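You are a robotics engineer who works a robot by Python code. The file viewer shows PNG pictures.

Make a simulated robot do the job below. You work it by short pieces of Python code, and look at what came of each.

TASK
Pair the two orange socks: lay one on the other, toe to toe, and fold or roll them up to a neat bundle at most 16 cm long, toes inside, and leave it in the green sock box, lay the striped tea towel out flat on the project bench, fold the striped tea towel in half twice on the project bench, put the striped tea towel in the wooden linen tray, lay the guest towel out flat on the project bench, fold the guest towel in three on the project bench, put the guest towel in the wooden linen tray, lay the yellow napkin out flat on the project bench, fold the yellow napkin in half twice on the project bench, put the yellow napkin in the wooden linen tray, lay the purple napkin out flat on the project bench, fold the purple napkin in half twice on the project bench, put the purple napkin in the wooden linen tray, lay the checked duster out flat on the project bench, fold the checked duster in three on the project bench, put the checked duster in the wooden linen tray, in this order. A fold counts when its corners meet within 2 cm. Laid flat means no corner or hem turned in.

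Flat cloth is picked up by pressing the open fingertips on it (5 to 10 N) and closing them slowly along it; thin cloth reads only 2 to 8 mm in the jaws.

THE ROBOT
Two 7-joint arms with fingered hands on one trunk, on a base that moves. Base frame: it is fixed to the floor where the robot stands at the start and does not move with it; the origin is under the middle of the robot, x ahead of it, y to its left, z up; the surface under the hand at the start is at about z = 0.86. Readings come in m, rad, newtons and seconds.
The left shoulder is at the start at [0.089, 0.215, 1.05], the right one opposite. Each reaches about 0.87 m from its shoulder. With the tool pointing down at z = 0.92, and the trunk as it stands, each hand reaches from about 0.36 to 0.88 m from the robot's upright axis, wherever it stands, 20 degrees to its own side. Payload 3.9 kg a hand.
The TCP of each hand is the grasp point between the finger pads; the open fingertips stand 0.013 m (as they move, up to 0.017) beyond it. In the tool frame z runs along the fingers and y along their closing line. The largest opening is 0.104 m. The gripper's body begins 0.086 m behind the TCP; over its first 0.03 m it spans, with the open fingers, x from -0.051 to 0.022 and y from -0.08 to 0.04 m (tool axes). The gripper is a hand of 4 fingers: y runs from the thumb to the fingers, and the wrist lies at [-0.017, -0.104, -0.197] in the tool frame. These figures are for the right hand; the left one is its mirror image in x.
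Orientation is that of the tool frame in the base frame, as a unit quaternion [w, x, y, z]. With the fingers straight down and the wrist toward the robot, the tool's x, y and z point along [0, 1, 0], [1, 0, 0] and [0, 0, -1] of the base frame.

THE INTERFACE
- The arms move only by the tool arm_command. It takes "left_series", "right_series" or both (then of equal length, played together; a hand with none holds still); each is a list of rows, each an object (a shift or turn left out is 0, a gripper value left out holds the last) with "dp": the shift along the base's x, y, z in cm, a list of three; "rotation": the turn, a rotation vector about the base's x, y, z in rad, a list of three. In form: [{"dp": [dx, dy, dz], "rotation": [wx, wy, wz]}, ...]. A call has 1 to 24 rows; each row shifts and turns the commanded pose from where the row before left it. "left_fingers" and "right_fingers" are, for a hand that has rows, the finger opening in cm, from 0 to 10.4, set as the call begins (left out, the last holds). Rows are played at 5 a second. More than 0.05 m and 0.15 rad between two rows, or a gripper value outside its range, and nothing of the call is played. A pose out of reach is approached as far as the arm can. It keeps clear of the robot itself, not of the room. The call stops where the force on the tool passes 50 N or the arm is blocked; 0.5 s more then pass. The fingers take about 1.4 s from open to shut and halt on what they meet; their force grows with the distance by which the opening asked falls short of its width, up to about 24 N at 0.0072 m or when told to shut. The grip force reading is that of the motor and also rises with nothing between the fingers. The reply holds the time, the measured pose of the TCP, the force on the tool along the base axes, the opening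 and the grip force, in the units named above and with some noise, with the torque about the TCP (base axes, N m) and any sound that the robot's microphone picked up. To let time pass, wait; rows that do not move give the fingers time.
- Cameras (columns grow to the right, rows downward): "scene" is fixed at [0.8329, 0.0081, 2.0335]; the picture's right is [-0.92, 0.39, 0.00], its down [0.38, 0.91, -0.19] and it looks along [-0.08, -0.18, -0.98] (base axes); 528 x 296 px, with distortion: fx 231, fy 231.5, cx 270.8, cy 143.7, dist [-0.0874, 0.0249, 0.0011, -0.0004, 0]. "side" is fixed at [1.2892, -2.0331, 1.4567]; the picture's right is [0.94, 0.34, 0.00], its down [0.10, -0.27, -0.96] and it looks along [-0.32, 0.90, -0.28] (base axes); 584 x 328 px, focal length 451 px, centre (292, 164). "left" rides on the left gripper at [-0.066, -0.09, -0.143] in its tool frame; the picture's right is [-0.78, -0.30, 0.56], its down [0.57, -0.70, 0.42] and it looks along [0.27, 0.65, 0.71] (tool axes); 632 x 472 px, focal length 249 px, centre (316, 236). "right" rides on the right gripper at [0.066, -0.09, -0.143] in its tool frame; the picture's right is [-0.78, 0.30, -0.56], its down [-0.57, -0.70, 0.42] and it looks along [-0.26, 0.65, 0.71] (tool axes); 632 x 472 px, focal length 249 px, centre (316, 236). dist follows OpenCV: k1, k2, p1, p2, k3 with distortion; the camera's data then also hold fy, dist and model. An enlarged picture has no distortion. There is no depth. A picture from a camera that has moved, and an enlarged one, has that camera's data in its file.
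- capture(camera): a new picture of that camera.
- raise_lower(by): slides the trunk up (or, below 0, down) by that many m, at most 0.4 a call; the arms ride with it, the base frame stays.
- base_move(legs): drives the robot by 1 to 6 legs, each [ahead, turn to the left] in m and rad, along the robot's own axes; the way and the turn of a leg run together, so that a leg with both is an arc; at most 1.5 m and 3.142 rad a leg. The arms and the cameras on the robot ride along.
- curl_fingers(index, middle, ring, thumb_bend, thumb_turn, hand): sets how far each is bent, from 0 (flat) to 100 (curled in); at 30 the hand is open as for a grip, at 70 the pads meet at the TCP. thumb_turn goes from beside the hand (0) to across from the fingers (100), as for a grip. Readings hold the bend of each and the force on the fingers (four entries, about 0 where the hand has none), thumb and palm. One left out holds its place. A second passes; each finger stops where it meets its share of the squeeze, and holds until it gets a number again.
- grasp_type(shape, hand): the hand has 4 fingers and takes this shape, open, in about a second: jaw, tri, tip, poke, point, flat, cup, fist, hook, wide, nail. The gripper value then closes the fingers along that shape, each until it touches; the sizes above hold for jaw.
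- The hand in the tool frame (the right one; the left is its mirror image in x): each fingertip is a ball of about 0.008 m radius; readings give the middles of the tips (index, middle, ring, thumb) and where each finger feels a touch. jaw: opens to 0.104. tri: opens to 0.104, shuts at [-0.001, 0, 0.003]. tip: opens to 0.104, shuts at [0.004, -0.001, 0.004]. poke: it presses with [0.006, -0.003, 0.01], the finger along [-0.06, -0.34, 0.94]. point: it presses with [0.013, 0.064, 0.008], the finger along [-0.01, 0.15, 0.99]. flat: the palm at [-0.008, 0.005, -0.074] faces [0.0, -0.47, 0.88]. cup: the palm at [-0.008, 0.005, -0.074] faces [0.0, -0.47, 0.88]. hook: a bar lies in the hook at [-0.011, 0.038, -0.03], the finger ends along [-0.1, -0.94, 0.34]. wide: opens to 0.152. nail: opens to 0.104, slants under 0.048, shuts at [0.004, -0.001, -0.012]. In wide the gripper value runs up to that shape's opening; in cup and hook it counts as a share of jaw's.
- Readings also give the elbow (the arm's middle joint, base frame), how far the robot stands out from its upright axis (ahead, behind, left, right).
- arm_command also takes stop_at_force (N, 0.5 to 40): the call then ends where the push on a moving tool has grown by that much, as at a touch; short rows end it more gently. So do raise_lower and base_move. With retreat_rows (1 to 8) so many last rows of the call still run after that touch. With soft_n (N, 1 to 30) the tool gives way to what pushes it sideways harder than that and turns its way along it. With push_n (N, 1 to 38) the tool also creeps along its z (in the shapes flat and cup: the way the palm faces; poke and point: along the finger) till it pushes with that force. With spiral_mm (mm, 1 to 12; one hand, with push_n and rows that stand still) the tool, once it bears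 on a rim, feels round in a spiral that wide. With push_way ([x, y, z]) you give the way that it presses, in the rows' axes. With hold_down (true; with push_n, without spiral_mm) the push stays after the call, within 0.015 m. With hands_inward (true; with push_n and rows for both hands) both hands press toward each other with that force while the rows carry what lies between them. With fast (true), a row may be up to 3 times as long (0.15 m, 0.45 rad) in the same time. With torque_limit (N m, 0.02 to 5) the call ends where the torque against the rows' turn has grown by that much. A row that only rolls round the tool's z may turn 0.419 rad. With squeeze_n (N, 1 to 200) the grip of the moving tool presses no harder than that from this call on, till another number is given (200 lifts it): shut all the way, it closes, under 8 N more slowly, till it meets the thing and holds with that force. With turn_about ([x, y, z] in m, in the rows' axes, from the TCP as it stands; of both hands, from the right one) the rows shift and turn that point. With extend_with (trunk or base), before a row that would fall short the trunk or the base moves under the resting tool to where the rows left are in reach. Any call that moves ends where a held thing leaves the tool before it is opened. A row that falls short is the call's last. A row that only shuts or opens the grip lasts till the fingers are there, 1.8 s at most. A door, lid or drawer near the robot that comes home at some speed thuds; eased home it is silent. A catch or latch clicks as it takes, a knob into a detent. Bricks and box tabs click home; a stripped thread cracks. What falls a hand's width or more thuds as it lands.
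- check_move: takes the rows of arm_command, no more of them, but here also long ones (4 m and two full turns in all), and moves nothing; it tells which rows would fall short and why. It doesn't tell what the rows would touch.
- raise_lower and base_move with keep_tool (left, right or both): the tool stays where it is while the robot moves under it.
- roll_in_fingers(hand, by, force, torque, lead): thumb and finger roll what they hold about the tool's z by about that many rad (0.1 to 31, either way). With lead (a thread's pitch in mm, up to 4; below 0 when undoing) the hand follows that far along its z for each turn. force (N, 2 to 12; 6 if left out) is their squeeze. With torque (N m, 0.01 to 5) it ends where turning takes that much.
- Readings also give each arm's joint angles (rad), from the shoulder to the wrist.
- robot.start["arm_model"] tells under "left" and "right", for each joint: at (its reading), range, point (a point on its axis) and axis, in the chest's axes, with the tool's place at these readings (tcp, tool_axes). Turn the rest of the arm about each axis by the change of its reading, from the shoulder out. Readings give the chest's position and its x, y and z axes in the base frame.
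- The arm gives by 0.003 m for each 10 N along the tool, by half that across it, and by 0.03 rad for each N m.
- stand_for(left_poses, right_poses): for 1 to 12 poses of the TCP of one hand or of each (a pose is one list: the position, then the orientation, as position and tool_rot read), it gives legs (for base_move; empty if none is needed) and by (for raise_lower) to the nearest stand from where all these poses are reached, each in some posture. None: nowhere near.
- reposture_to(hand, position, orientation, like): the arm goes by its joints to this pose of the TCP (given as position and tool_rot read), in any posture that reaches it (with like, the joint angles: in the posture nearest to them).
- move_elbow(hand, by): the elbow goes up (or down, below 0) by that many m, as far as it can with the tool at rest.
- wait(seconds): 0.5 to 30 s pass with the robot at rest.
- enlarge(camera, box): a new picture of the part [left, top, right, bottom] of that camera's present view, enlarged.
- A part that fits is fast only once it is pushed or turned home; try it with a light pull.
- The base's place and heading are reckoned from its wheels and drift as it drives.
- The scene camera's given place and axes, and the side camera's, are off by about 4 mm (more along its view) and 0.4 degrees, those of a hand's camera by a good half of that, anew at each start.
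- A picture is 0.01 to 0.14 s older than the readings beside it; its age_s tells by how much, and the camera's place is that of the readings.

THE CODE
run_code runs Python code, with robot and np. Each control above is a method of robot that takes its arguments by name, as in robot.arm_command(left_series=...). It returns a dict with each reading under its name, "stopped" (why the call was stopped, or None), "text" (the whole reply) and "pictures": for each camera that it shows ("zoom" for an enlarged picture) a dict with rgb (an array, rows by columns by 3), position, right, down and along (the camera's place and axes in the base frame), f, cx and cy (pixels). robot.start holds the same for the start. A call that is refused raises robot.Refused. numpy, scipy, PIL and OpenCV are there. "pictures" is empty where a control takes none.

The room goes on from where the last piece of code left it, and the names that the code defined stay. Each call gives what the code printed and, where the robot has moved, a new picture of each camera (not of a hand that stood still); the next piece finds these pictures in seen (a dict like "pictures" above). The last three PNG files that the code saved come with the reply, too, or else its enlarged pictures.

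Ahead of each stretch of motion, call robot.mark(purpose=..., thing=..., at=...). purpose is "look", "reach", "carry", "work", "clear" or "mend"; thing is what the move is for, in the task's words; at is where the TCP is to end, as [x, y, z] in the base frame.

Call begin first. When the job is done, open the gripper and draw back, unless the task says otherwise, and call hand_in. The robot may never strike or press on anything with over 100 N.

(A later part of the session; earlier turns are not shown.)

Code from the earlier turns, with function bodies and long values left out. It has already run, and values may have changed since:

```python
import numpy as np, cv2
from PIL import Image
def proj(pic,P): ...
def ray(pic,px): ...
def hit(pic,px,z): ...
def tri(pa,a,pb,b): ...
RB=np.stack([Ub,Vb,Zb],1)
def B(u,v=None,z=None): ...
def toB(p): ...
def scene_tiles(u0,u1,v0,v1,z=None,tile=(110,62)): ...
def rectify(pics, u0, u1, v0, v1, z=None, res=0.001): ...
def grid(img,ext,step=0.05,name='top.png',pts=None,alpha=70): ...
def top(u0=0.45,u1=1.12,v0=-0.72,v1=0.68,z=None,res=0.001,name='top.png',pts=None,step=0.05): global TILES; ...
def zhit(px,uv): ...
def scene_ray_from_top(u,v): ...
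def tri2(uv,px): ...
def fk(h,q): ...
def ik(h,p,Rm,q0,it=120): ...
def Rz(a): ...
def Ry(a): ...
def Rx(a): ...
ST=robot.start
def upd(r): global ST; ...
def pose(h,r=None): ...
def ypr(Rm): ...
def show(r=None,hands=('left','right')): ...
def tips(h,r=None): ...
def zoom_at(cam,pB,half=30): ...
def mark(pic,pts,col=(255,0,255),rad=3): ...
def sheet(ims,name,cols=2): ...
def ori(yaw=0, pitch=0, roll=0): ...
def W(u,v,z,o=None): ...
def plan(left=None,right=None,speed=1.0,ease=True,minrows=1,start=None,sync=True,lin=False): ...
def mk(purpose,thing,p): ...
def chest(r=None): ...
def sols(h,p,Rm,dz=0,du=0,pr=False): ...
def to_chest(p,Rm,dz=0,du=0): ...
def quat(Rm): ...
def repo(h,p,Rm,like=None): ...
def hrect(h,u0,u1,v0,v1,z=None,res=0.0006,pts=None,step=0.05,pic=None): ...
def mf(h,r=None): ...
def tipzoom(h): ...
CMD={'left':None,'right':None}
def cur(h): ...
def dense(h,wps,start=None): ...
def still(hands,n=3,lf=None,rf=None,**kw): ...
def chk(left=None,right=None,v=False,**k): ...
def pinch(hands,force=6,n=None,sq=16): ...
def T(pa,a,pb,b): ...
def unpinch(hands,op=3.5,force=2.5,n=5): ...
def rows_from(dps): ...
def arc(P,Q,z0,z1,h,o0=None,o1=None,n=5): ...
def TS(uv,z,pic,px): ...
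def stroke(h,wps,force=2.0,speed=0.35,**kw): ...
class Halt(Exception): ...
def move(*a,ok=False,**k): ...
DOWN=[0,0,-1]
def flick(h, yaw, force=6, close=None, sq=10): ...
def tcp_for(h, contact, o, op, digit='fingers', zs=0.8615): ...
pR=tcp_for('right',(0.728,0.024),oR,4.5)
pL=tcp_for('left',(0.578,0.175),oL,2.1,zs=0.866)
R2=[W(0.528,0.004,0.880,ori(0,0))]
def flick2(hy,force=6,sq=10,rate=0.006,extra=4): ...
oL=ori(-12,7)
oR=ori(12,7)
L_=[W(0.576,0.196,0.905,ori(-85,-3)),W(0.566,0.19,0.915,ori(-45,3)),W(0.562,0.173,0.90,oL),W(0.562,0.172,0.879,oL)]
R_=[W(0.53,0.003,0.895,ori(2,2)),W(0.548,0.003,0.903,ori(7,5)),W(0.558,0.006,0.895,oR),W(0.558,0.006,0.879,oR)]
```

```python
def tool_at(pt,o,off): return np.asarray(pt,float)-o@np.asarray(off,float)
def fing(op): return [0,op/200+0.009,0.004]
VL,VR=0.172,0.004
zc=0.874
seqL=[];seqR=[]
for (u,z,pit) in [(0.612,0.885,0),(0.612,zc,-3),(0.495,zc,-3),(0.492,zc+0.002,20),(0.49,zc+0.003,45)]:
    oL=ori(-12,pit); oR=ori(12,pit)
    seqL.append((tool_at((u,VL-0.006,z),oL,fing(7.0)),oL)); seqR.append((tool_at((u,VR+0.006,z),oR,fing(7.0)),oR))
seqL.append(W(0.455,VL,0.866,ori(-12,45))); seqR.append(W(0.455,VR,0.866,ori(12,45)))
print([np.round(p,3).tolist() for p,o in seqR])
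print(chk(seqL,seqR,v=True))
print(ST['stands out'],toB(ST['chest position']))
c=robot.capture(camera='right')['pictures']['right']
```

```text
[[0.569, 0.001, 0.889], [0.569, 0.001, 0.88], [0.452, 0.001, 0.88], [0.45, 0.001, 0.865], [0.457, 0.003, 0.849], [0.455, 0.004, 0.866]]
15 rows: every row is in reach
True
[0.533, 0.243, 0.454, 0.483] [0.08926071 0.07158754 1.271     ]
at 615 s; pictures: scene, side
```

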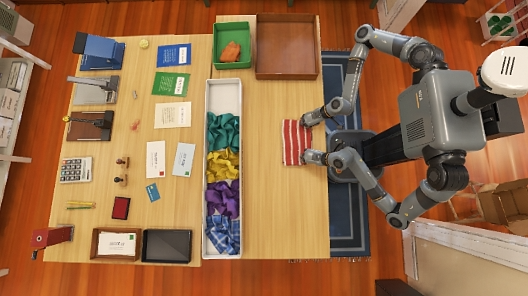

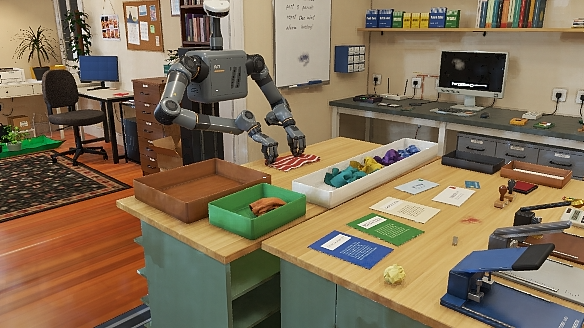

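```python
mk('mend','striped tea towel',seqR[2][0])
pl,oL0=pose('left'); pr,oR0=pose('right')
move([(pl+[-0.018,0.004,0],oL0)],[(pr+[-0.018,-0.004,0],oR0)],speed=0.15,lf=4.4,rf=4.4,push_n=2,push_way=DOWN,minrows=4,ease=False)
move([(pl+[-0.018,0.004,0.014],ori(-12,4)),seqL[0],seqL[1]],[(pr+[-0.018,-0.004,0.014],ori(12,4)),seqR[0],seqR[1]],speed=0.5,lf=7.0,rf=7.0,minrows=6)
still(['left','right'],3,push_n=3,push_way=DOWN); show()
img,ext=top(0.40,0.78,-0.15,0.3,res=0.0006,name='a.png')
zl=pose('left')[0][2]; zr=pose('right')[0][2]
move([W(*seqL[2][0][:2],zl)],[W(*seqR[2][0][:2],zr)],speed=0.3,push_n=3,push_way=DOWN); show()
img,ext=top(0.38,0.76,-0.15,0.3,res=0.0006)
y1=tipzoom('left'); z1=tipzoom('right'); b=zoom_at('side',(0.50,0.06,0.87),34)
sheet([Image.fromarray(z['rgb']) for z in (y1,z1,b)],'s.png')
```

```text
t 619.6 stopped None
 left  p [0.5688 0.174  0.8791] ypr [-12.2   2.4  -0.3] F [1.  0.5 2.5] open 0.0709 gf 0.1 ff [0.1, 0.0, 0.0, 0.0, 0.0, 0.0] elb [0.23 0.45 1.03]
 right p [5.685e-01 7.000e-04 8.795e-01] ypr [11.6  2.7  0.1] F [-1.2 -1.5  3.8] open 0.0696 gf 0.0 ff [0.0, 0.0, 0.0, 0.0, 0.0, 0.0] elb [ 0.33 -0.35  1.13]
t 622.0 stopped None
 left  p [0.4537 0.1763 0.8766] ypr [-12.2   2.5  -0. ] F [ 0.9 -1.1  2.7] open 0.0703 gf 0.0 ff [0.0, 0.0, 0.0, 0.0, 0.0, 0.0] elb [0.14 0.47 1.04]
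 right p [0.4524 0.0023 0.8787] ypr [11.8  2.7  0.1] F [0.2 0.1 2.5] open 0.0694 gf 0.0 ff [0.0, 0.1, 0.1, 0.0, 0.1, 0.0] elb [ 0.28 -0.37  1.11]
at 623 s; pictures: scene, right, left, side, a.png, top.png, s.png
```

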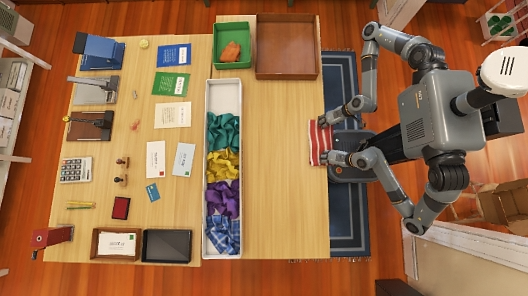

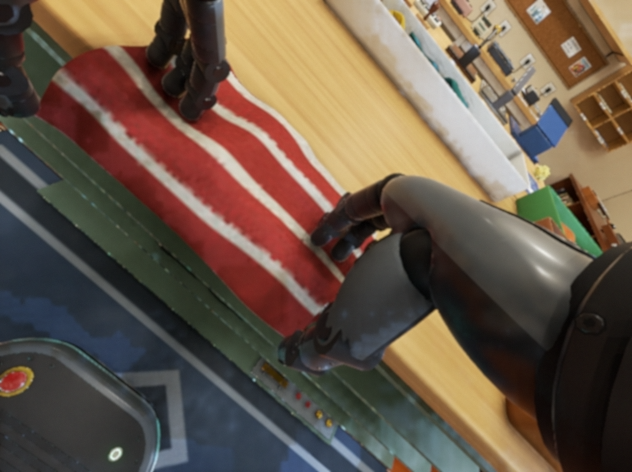

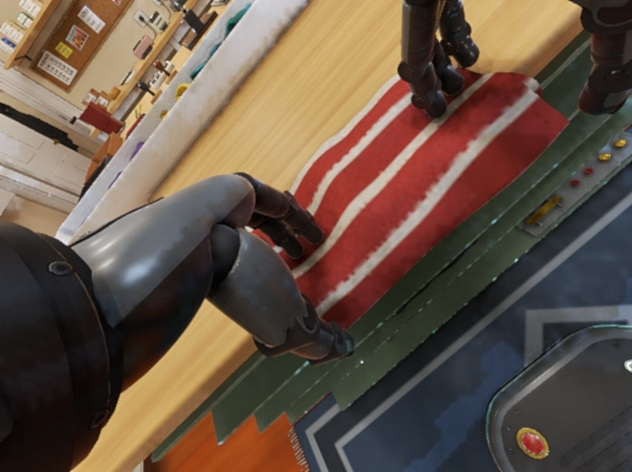

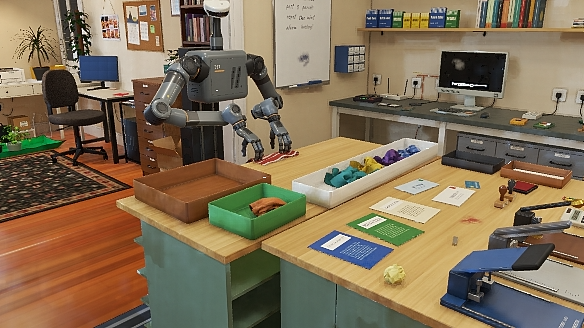

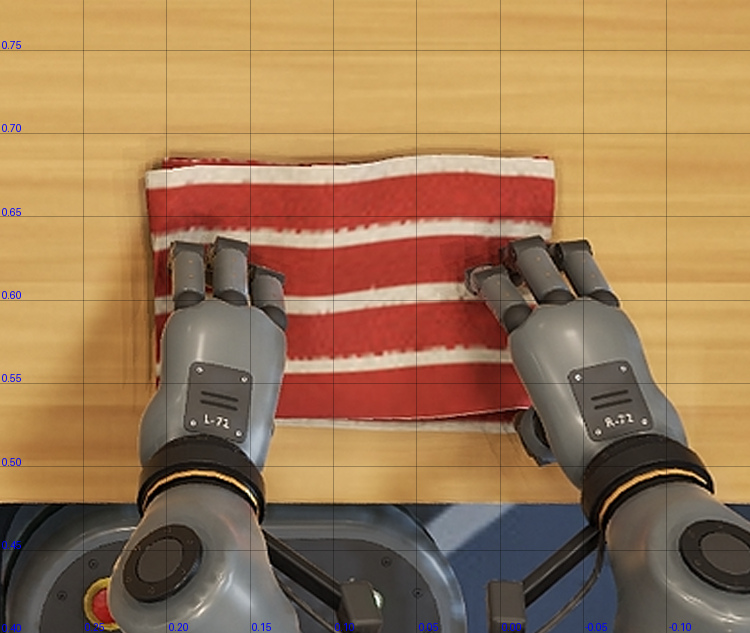

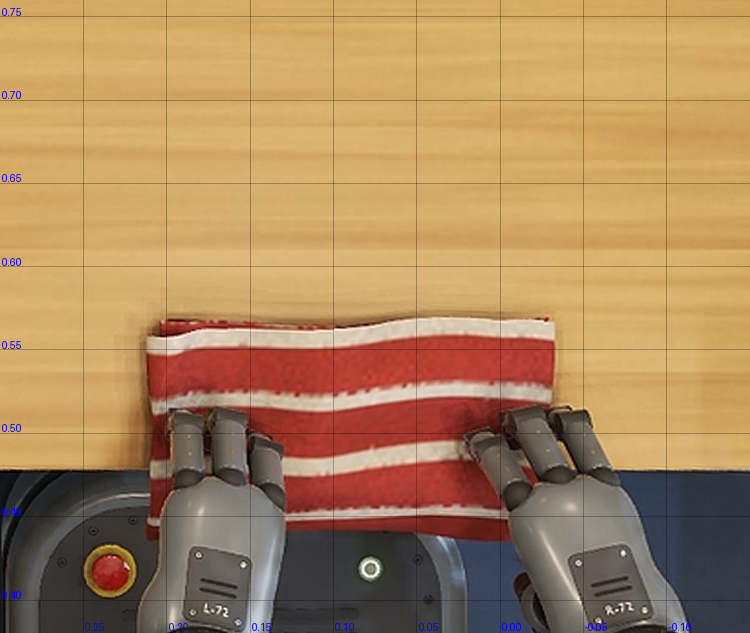

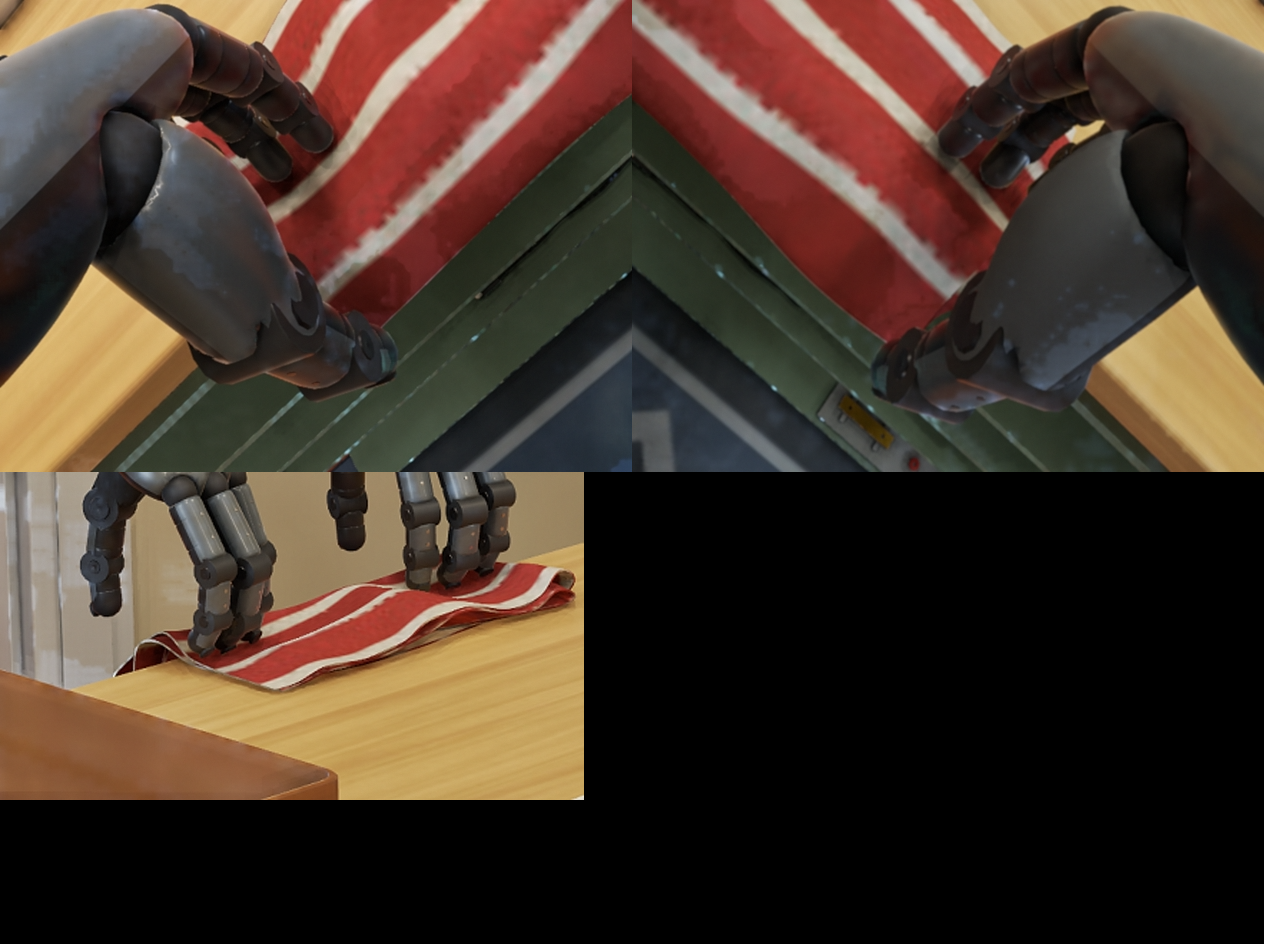

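```python
pl,oL0=pose('left'); pr,oR0=pose('right')
mk('mend','striped tea towel',pr+[0.035,0,0])
move([(pl+[0.036,0,0],oL0)],[(pr+[0.036,0,0],oR0)],speed=0.25,push_n=3,push_way=DOWN); show()
img,ext=top(0.38,0.76,-0.15,0.3,res=0.0006)
c=robot.capture(camera='left')['pictures']['left']; d=robot.capture(camera='right')['pictures']['right']
c1=zoom_at('left',(0.45,0.04,0.86),80); d1=zoom_at('right',(0.45,0.15,0.86),80); b=zoom_at('side',(0.47,-0.02,0.86),16)
sheet([Image.fromarray(z['rgb']) for z in (c1,d1,b)],'s.png')
```

```text
t 624.4 stopped None
 left  p [0.4876 0.1755 0.8769] ypr [-12.2   2.8   0.1] F [-0.8 -0.1  2.2] open 0.0703 gf 0.0 ff [0.1, 0.0, 0.0, 0.1, 0.0, 0.0] elb [0.17 0.46 1.03]
 right p [0.4897 0.002  0.8787] ypr [11.6  2.8 -0. ] F [0.1 0.6 2.8] open 0.0695 gf 0.0 ff [0.0, 0.1, 0.0, 0.0, 0.0, 0.0] elb [ 0.29 -0.37  1.11]
at 625 s; pictures: scene, right, left, side, top.png, s.png
```

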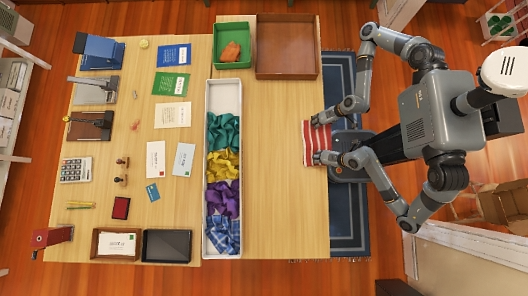

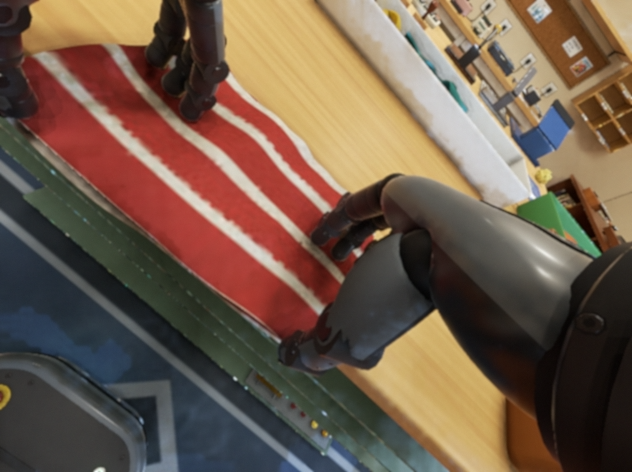

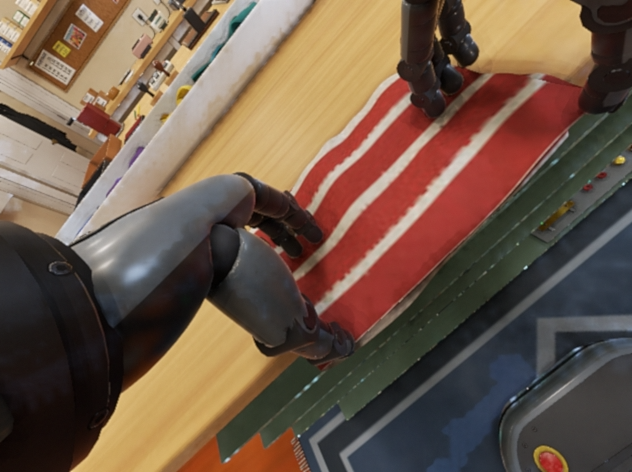

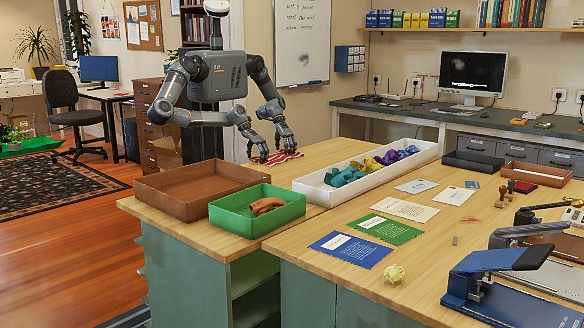

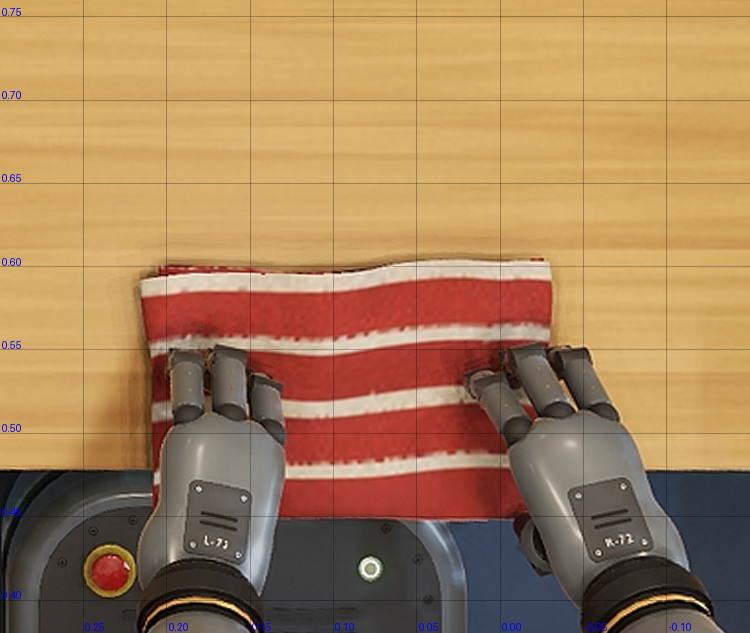

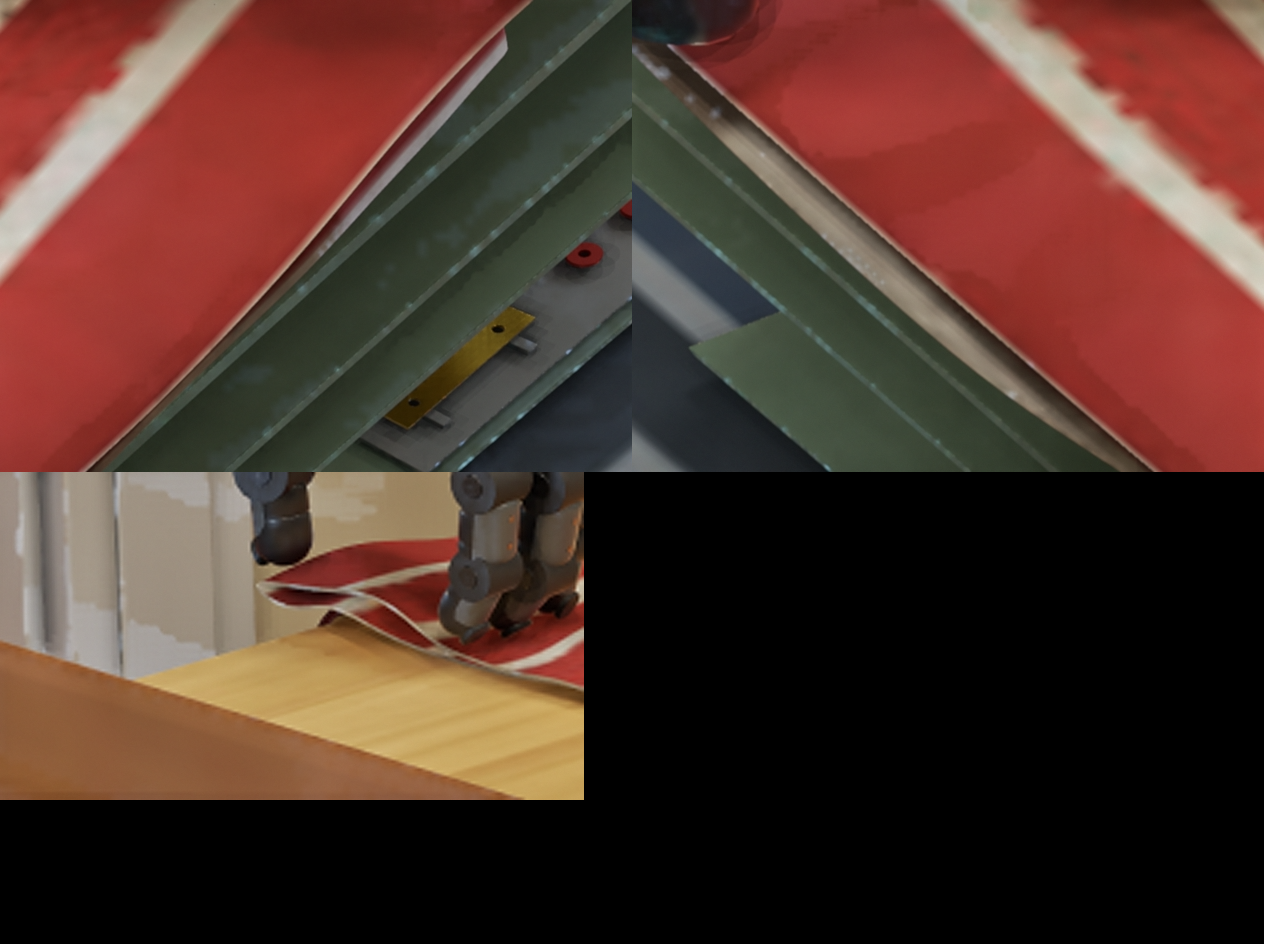

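```python
d2=zoom_at('right',(0.455,0.0,0.845),45); c2=zoom_at('left',(0.455,0.19,0.845),45); d3=zoom_at('right',(0.455,0.2,0.845),45); c3=zoom_at('left',(0.455,-0.01,0.845),45)
sheet([Image.fromarray(z['rgb']) for z in (c3,d2,c2,d3)],'s.png')
for pic,px in [(c1,(507,48)),(c1,(400,160)),(d1,(230,255)),(d1,(100,160))]:
    d_=toB(ray(pic,px)); p0=toB(pic['position'])
    print([np.round(p0+(z-p0[2])/d_[2]*d_,3).tolist() for z in (0.85,0.84,0.83,0.82)])
```

```text
[[0.455, -0.004, 0.85], [0.459, -0.012, 0.84], [0.462, -0.02, 0.83], [0.466, -0.027, 0.82]]
[[0.454, 0.018, 0.85], [0.457, 0.012, 0.84], [0.461, 0.006, 0.83], [0.464, -0.001, 0.82]]
[[0.443, 0.158, 0.85], [0.446, 0.165, 0.84], [0.448, 0.171, 0.83], [0.451, 0.177, 0.82]]
[[0.441, 0.178, 0.85], [0.443, 0.186, 0.84], [0.446, 0.193, 0.83], [0.449, 0.201, 0.82]]
at 625 s; pictures: s.png
```

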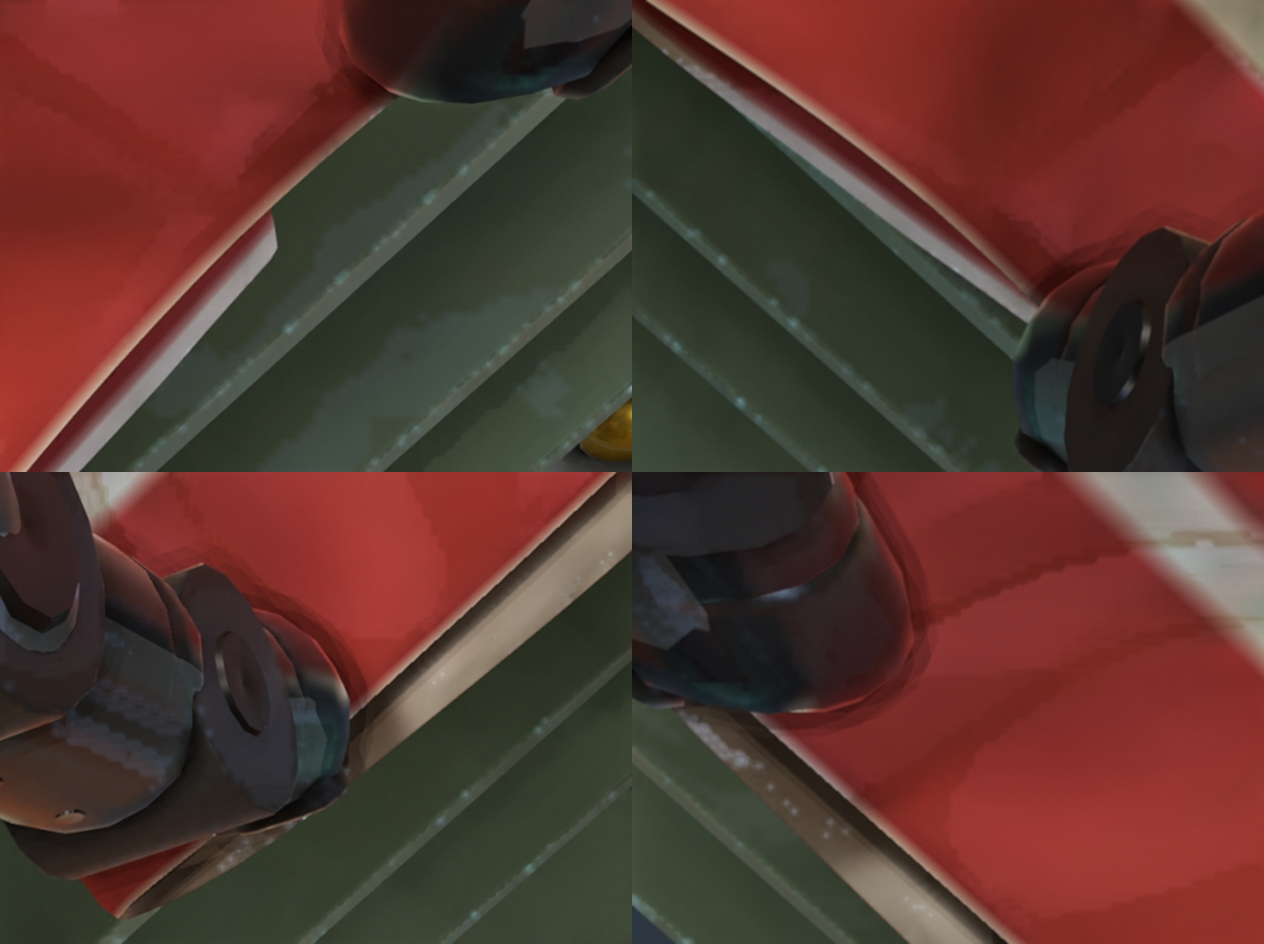

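```python
def thumb(op): return [0,-(op/200+0.009),0.0025]
def thw(h,u,v,z,pit,op,yaw=12):
    o=ori(-yaw if h=='left' else yaw,pit); return (tool_at((u,v,z),o,thumb(op)),o)
VLt,VRt=0.178,0.006
pts=[(0.44,0.895,2),(0.415,0.875,22),(0.415,0.835,42),(0.44,0.812,53),(0.463,0.815,55),(0.461,0.843,55)]
L_=[thw('left',u,VLt,z,p,7) for u,z,p in pts]; R_=[thw('right',u,VRt,z,p,7) for u,z,p in pts]
print([np.round(p+o@fing(7),3).tolist() for p,o in R_])
if chk(L_,R_):
    mk('reach','striped tea towel',R_[-1][0])
    move(L_[:5],R_[:5],speed=0.7); move(L_[5:],R_[5:],speed=0.3); show()
    y1=tipzoom('left'); z1=tipzoom('right'); b=zoom_at('side',(0.47,-0.02,0.86),16)
    sheet([Image.fromarray(z['rgb']) for z in (y1,z1,b)],'s.png')
```

```text
[[0.526, 0.024, 0.897], [0.495, 0.023, 0.907], [0.48, 0.02, 0.893], [0.493, 0.017, 0.881], [0.514, 0.017, 0.886], [0.512, 0.017, 0.914]]
t 629.3 stopped None
 left  p [0.4854 0.1747 0.8796] ypr [-11.4 -54.8  -0.8] F [0.5 0.4 0.1] open 0.0702 gf 0.0 ff [0.1, 0.1, 0.0, 0.0, 0.1, 0.1] elb [0.08 0.48 1.05]
 right p [0.4851 0.0107 0.8795] ypr [ 12.5 -55.   -0.3] F [-0.6 -0.8  0. ] open 0.0694 gf 0.0 ff [0.0, 0.1, 0.1, 0.1, 0.1, 0.0] elb [ 0.24 -0.35  1.06]
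at 629 s; pictures: scene, right, left, side, s.png
```

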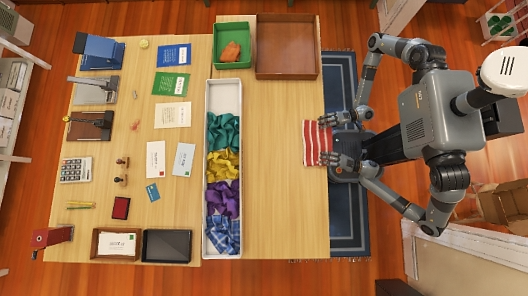

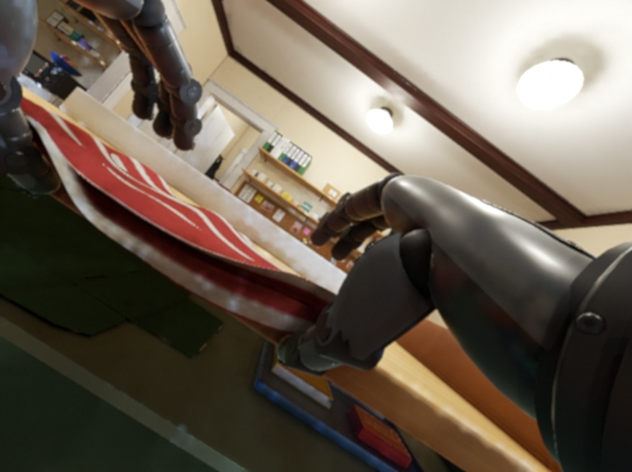

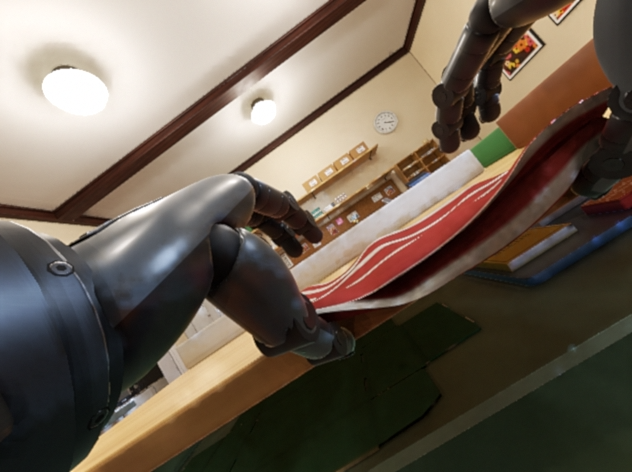

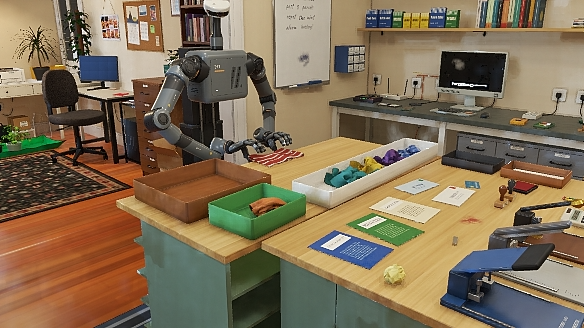

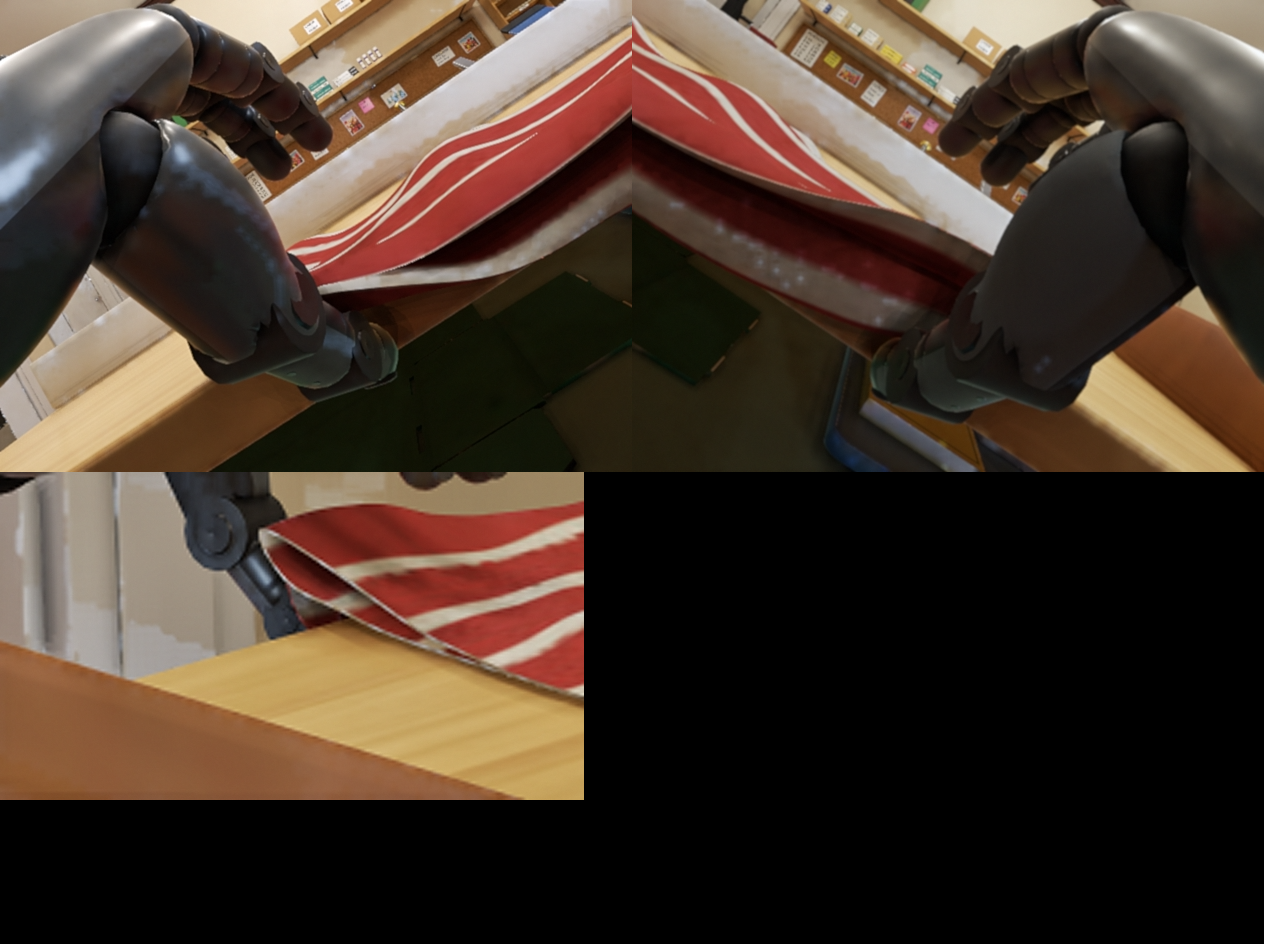

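```python
mk('reach','striped tea towel',(0.474,0.008,0.878))
move([thw('left',0.464,VLt,0.858,55,3.5)],[thw('right',0.465,VRt,0.858,55,3.5)],speed=0.3,lf=3.5,rf=3.5,minrows=3,hold=1,squeeze_n=20,ease=False)
y0=tipzoom('left'); z0=tipzoom('right')
move([thw('left',0.471,VLt,0.871,55,0.2)],[thw('right',0.473,VRt,0.872,55,0.2)],speed=0.3,lf=0,rf=0,minrows=3,hold=3,ease=False); show()
y1=tipzoom('left'); z1=tipzoom('right'); b=zoom_at('side',(0.47,-0.02,0.87),16)
sheet([Image.fromarray(z['rgb']) for z in (y0,z0,y1,z1,b)],'s.png')
```

```text
t 632.6 stopped None
 left  p [0.4758 0.1766 0.8793] ypr [-12.1 -54.6  -0. ] F [-0.6  0.6  0.2] open 0.0039 gf 5.0 ff [0.0, 0.1, 0.0, 0.0, 0.8, 0.1] elb [0.07 0.48 1.06]
 right p [0.4768 0.0074 0.8817] ypr [ 12.4 -54.9  -0.4] F [ 0.2  0.8 -0.3] open 0.0059 gf 18.8 ff [0.0, 0.0, 0.1, 0.0, 0.3, 0.1] elb [ 0.23 -0.35  1.07]
at 633 s; pictures: scene, right, left, side, s.png
```

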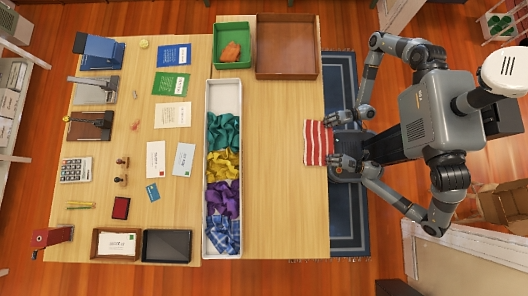

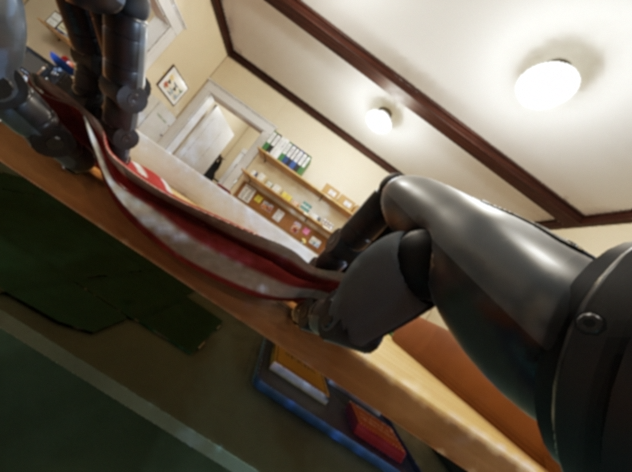

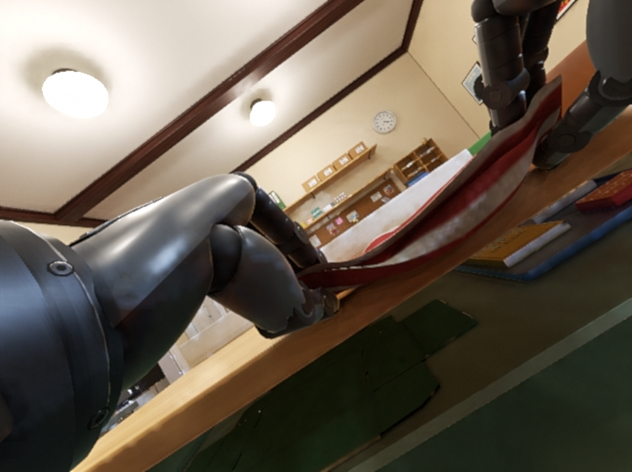

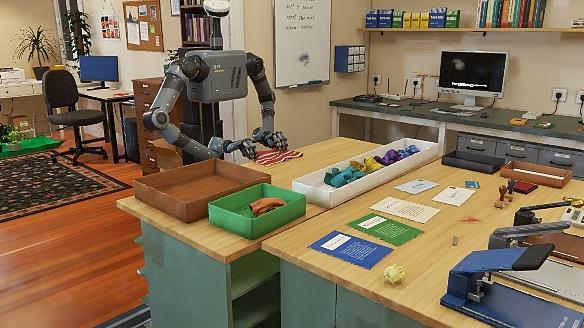

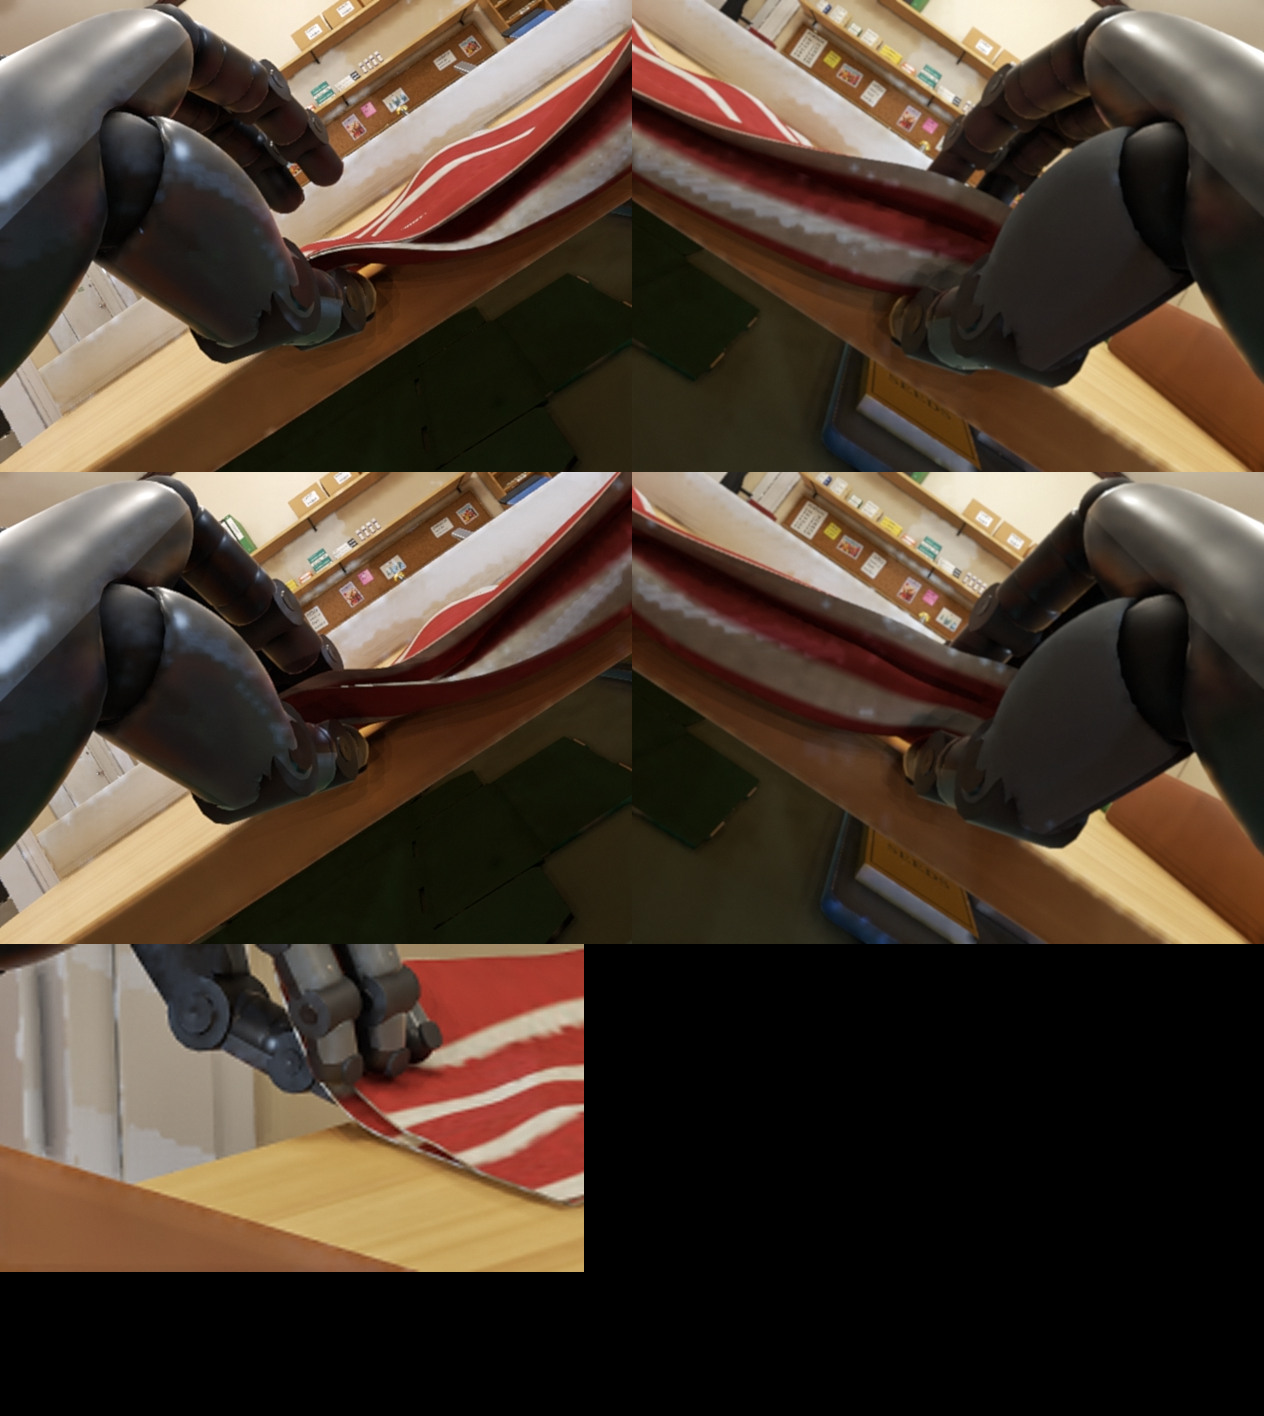

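```python
still(['left','right'],2); show()
vl=pose('left')[0][1]; vr=pose('right')[0][1]
path=[(0.49,0.92,48),(0.55,0.98,32),(0.63,1.02,15),(0.70,1.03,8)]
L_=[W(u,vl,z,ori(-12,p)) for u,z,p in path]; R_=[W(u,vr,z,ori(12,p)) for u,z,p in path]
if chk(L_,R_):
    mk('work','striped tea towel',R_[-1][0])
    move(L_,R_,speed=0.6,hold=3); show()
    b=zoom_at('side',(0.70,0.09,0.96),30); c=zoom_at('left',(0.70,0.04,0.92),110); d=zoom_at('right',(0.70,0.13,0.92),110); b2=zoom_at('side',(0.70,-0.02,0.92),14)
    sheet([Image.fromarray(z['rgb']) for z in (c,d,b,b2)],'s.png')
```

```text
t 634.0 stopped None
 left  p [0.4742 0.1763 0.8795] ypr [-12.  -54.6   0.1] F [-3.1 -0.3 -0.9] open 0.0018 gf 5.0 ff [0.0, 0.0, 0.1, 0.0, 2.9, 0.0] elb [0.07 0.48 1.06]
 right p [0.4754 0.0072 0.8808] ypr [ 12.4 -54.8  -0.3] F [-2.  -0.1  1.1] open 0.0001 gf 5.3 ff [0.1, 0.1, 0.0, 0.1, 3.0, 0.0] elb [ 0.23 -0.35  1.07]
t 637.1 stopped None
 left  p [0.7001 0.1741 1.0307] ypr [-12.1  -7.6  -0.1] F [-0.1  0.2 -0.5] open 0.0002 gf 8.8 ff [0.0, 0.0, 0.0, 0.1, 0.0, 0.1] elb [0.34 0.43 1.07]
 right p [0.6996 0.0068 1.0308] ypr [12.1 -8.3 -0. ] F [ 0.2 -0.9  0.4] open 0.0001 gf 9.1 ff [0.0, 0.0, 0.0, 0.0, 0.0, 0.0] elb [ 0.39 -0.33  1.19]
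at 638 s; pictures: scene, right, left, side, s.png
```

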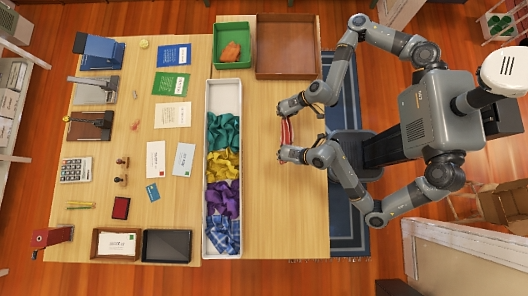

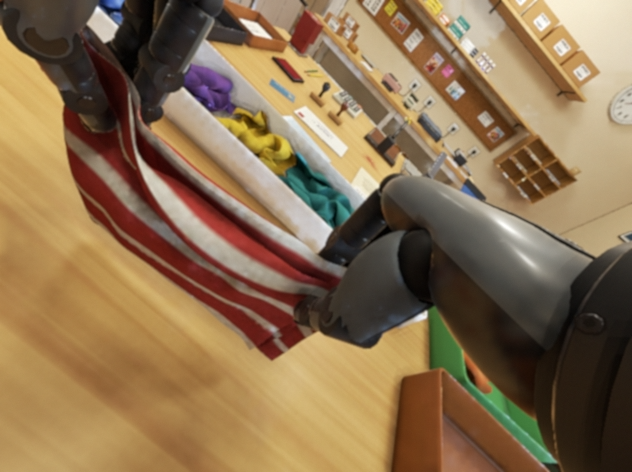

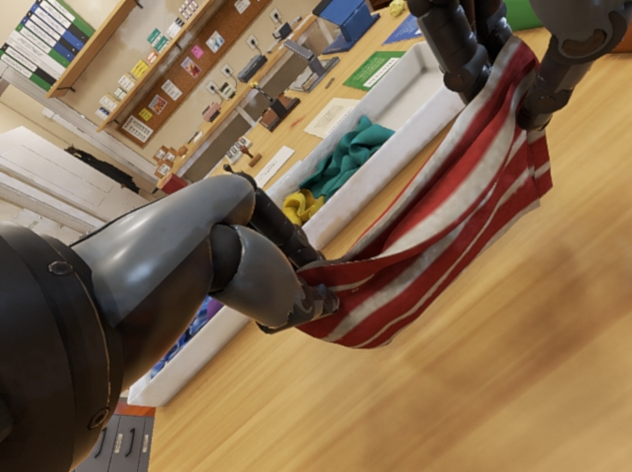

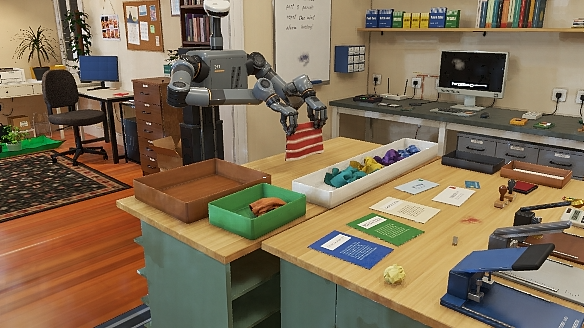

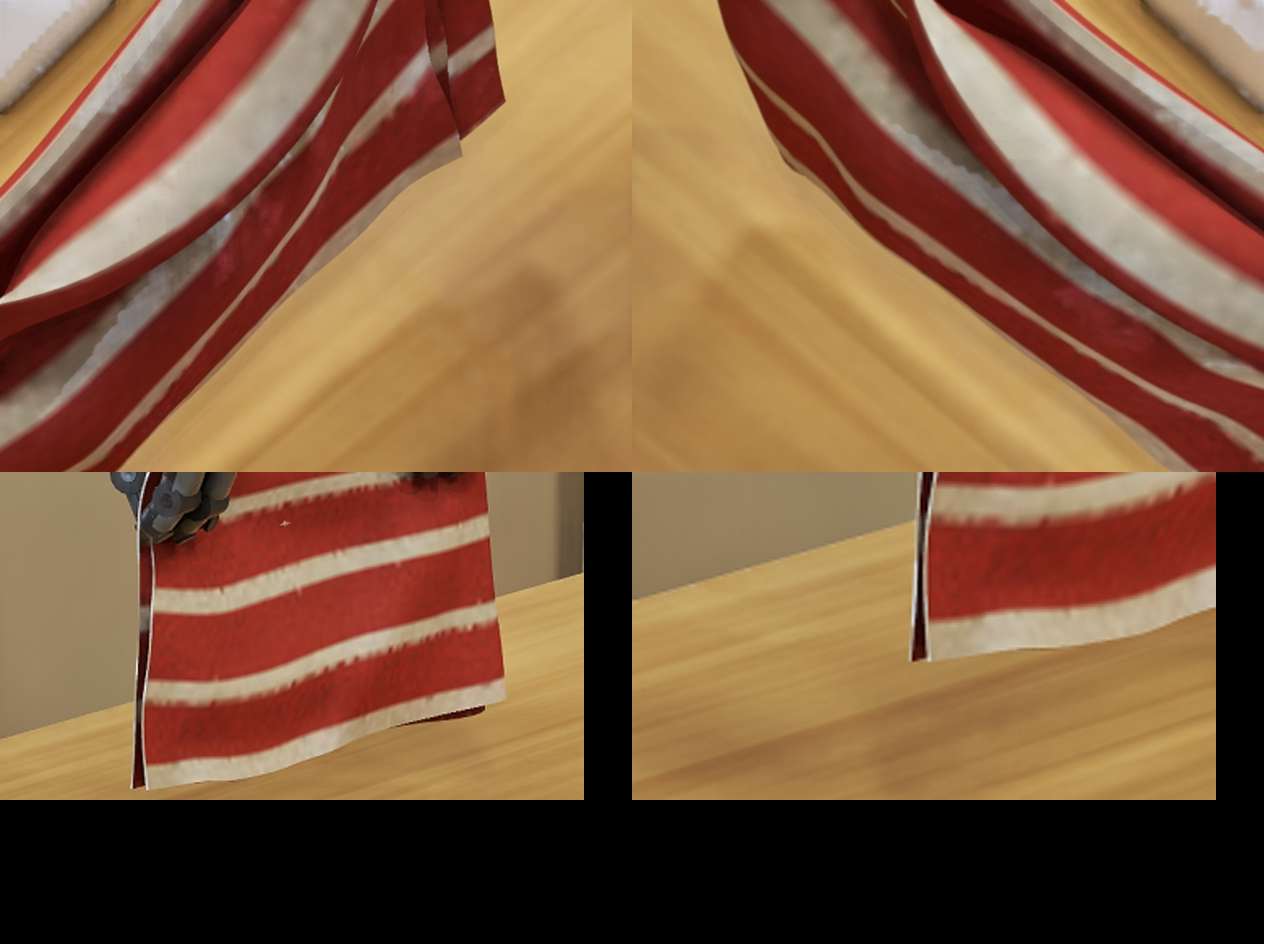

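```python
c=zoom_at('left',(0.70,-0.01,0.92),32); d=zoom_at('right',(0.70,-0.01,0.92),32); d4=zoom_at('right',(0.70,0.19,0.92),40); c4=zoom_at('left',(0.70,0.19,0.92),40)
sheet([Image.fromarray(z['rgb']) for z in (c,d,c4,d4)],'s.png')
```

```text
at 638 s; pictures: s.png
```

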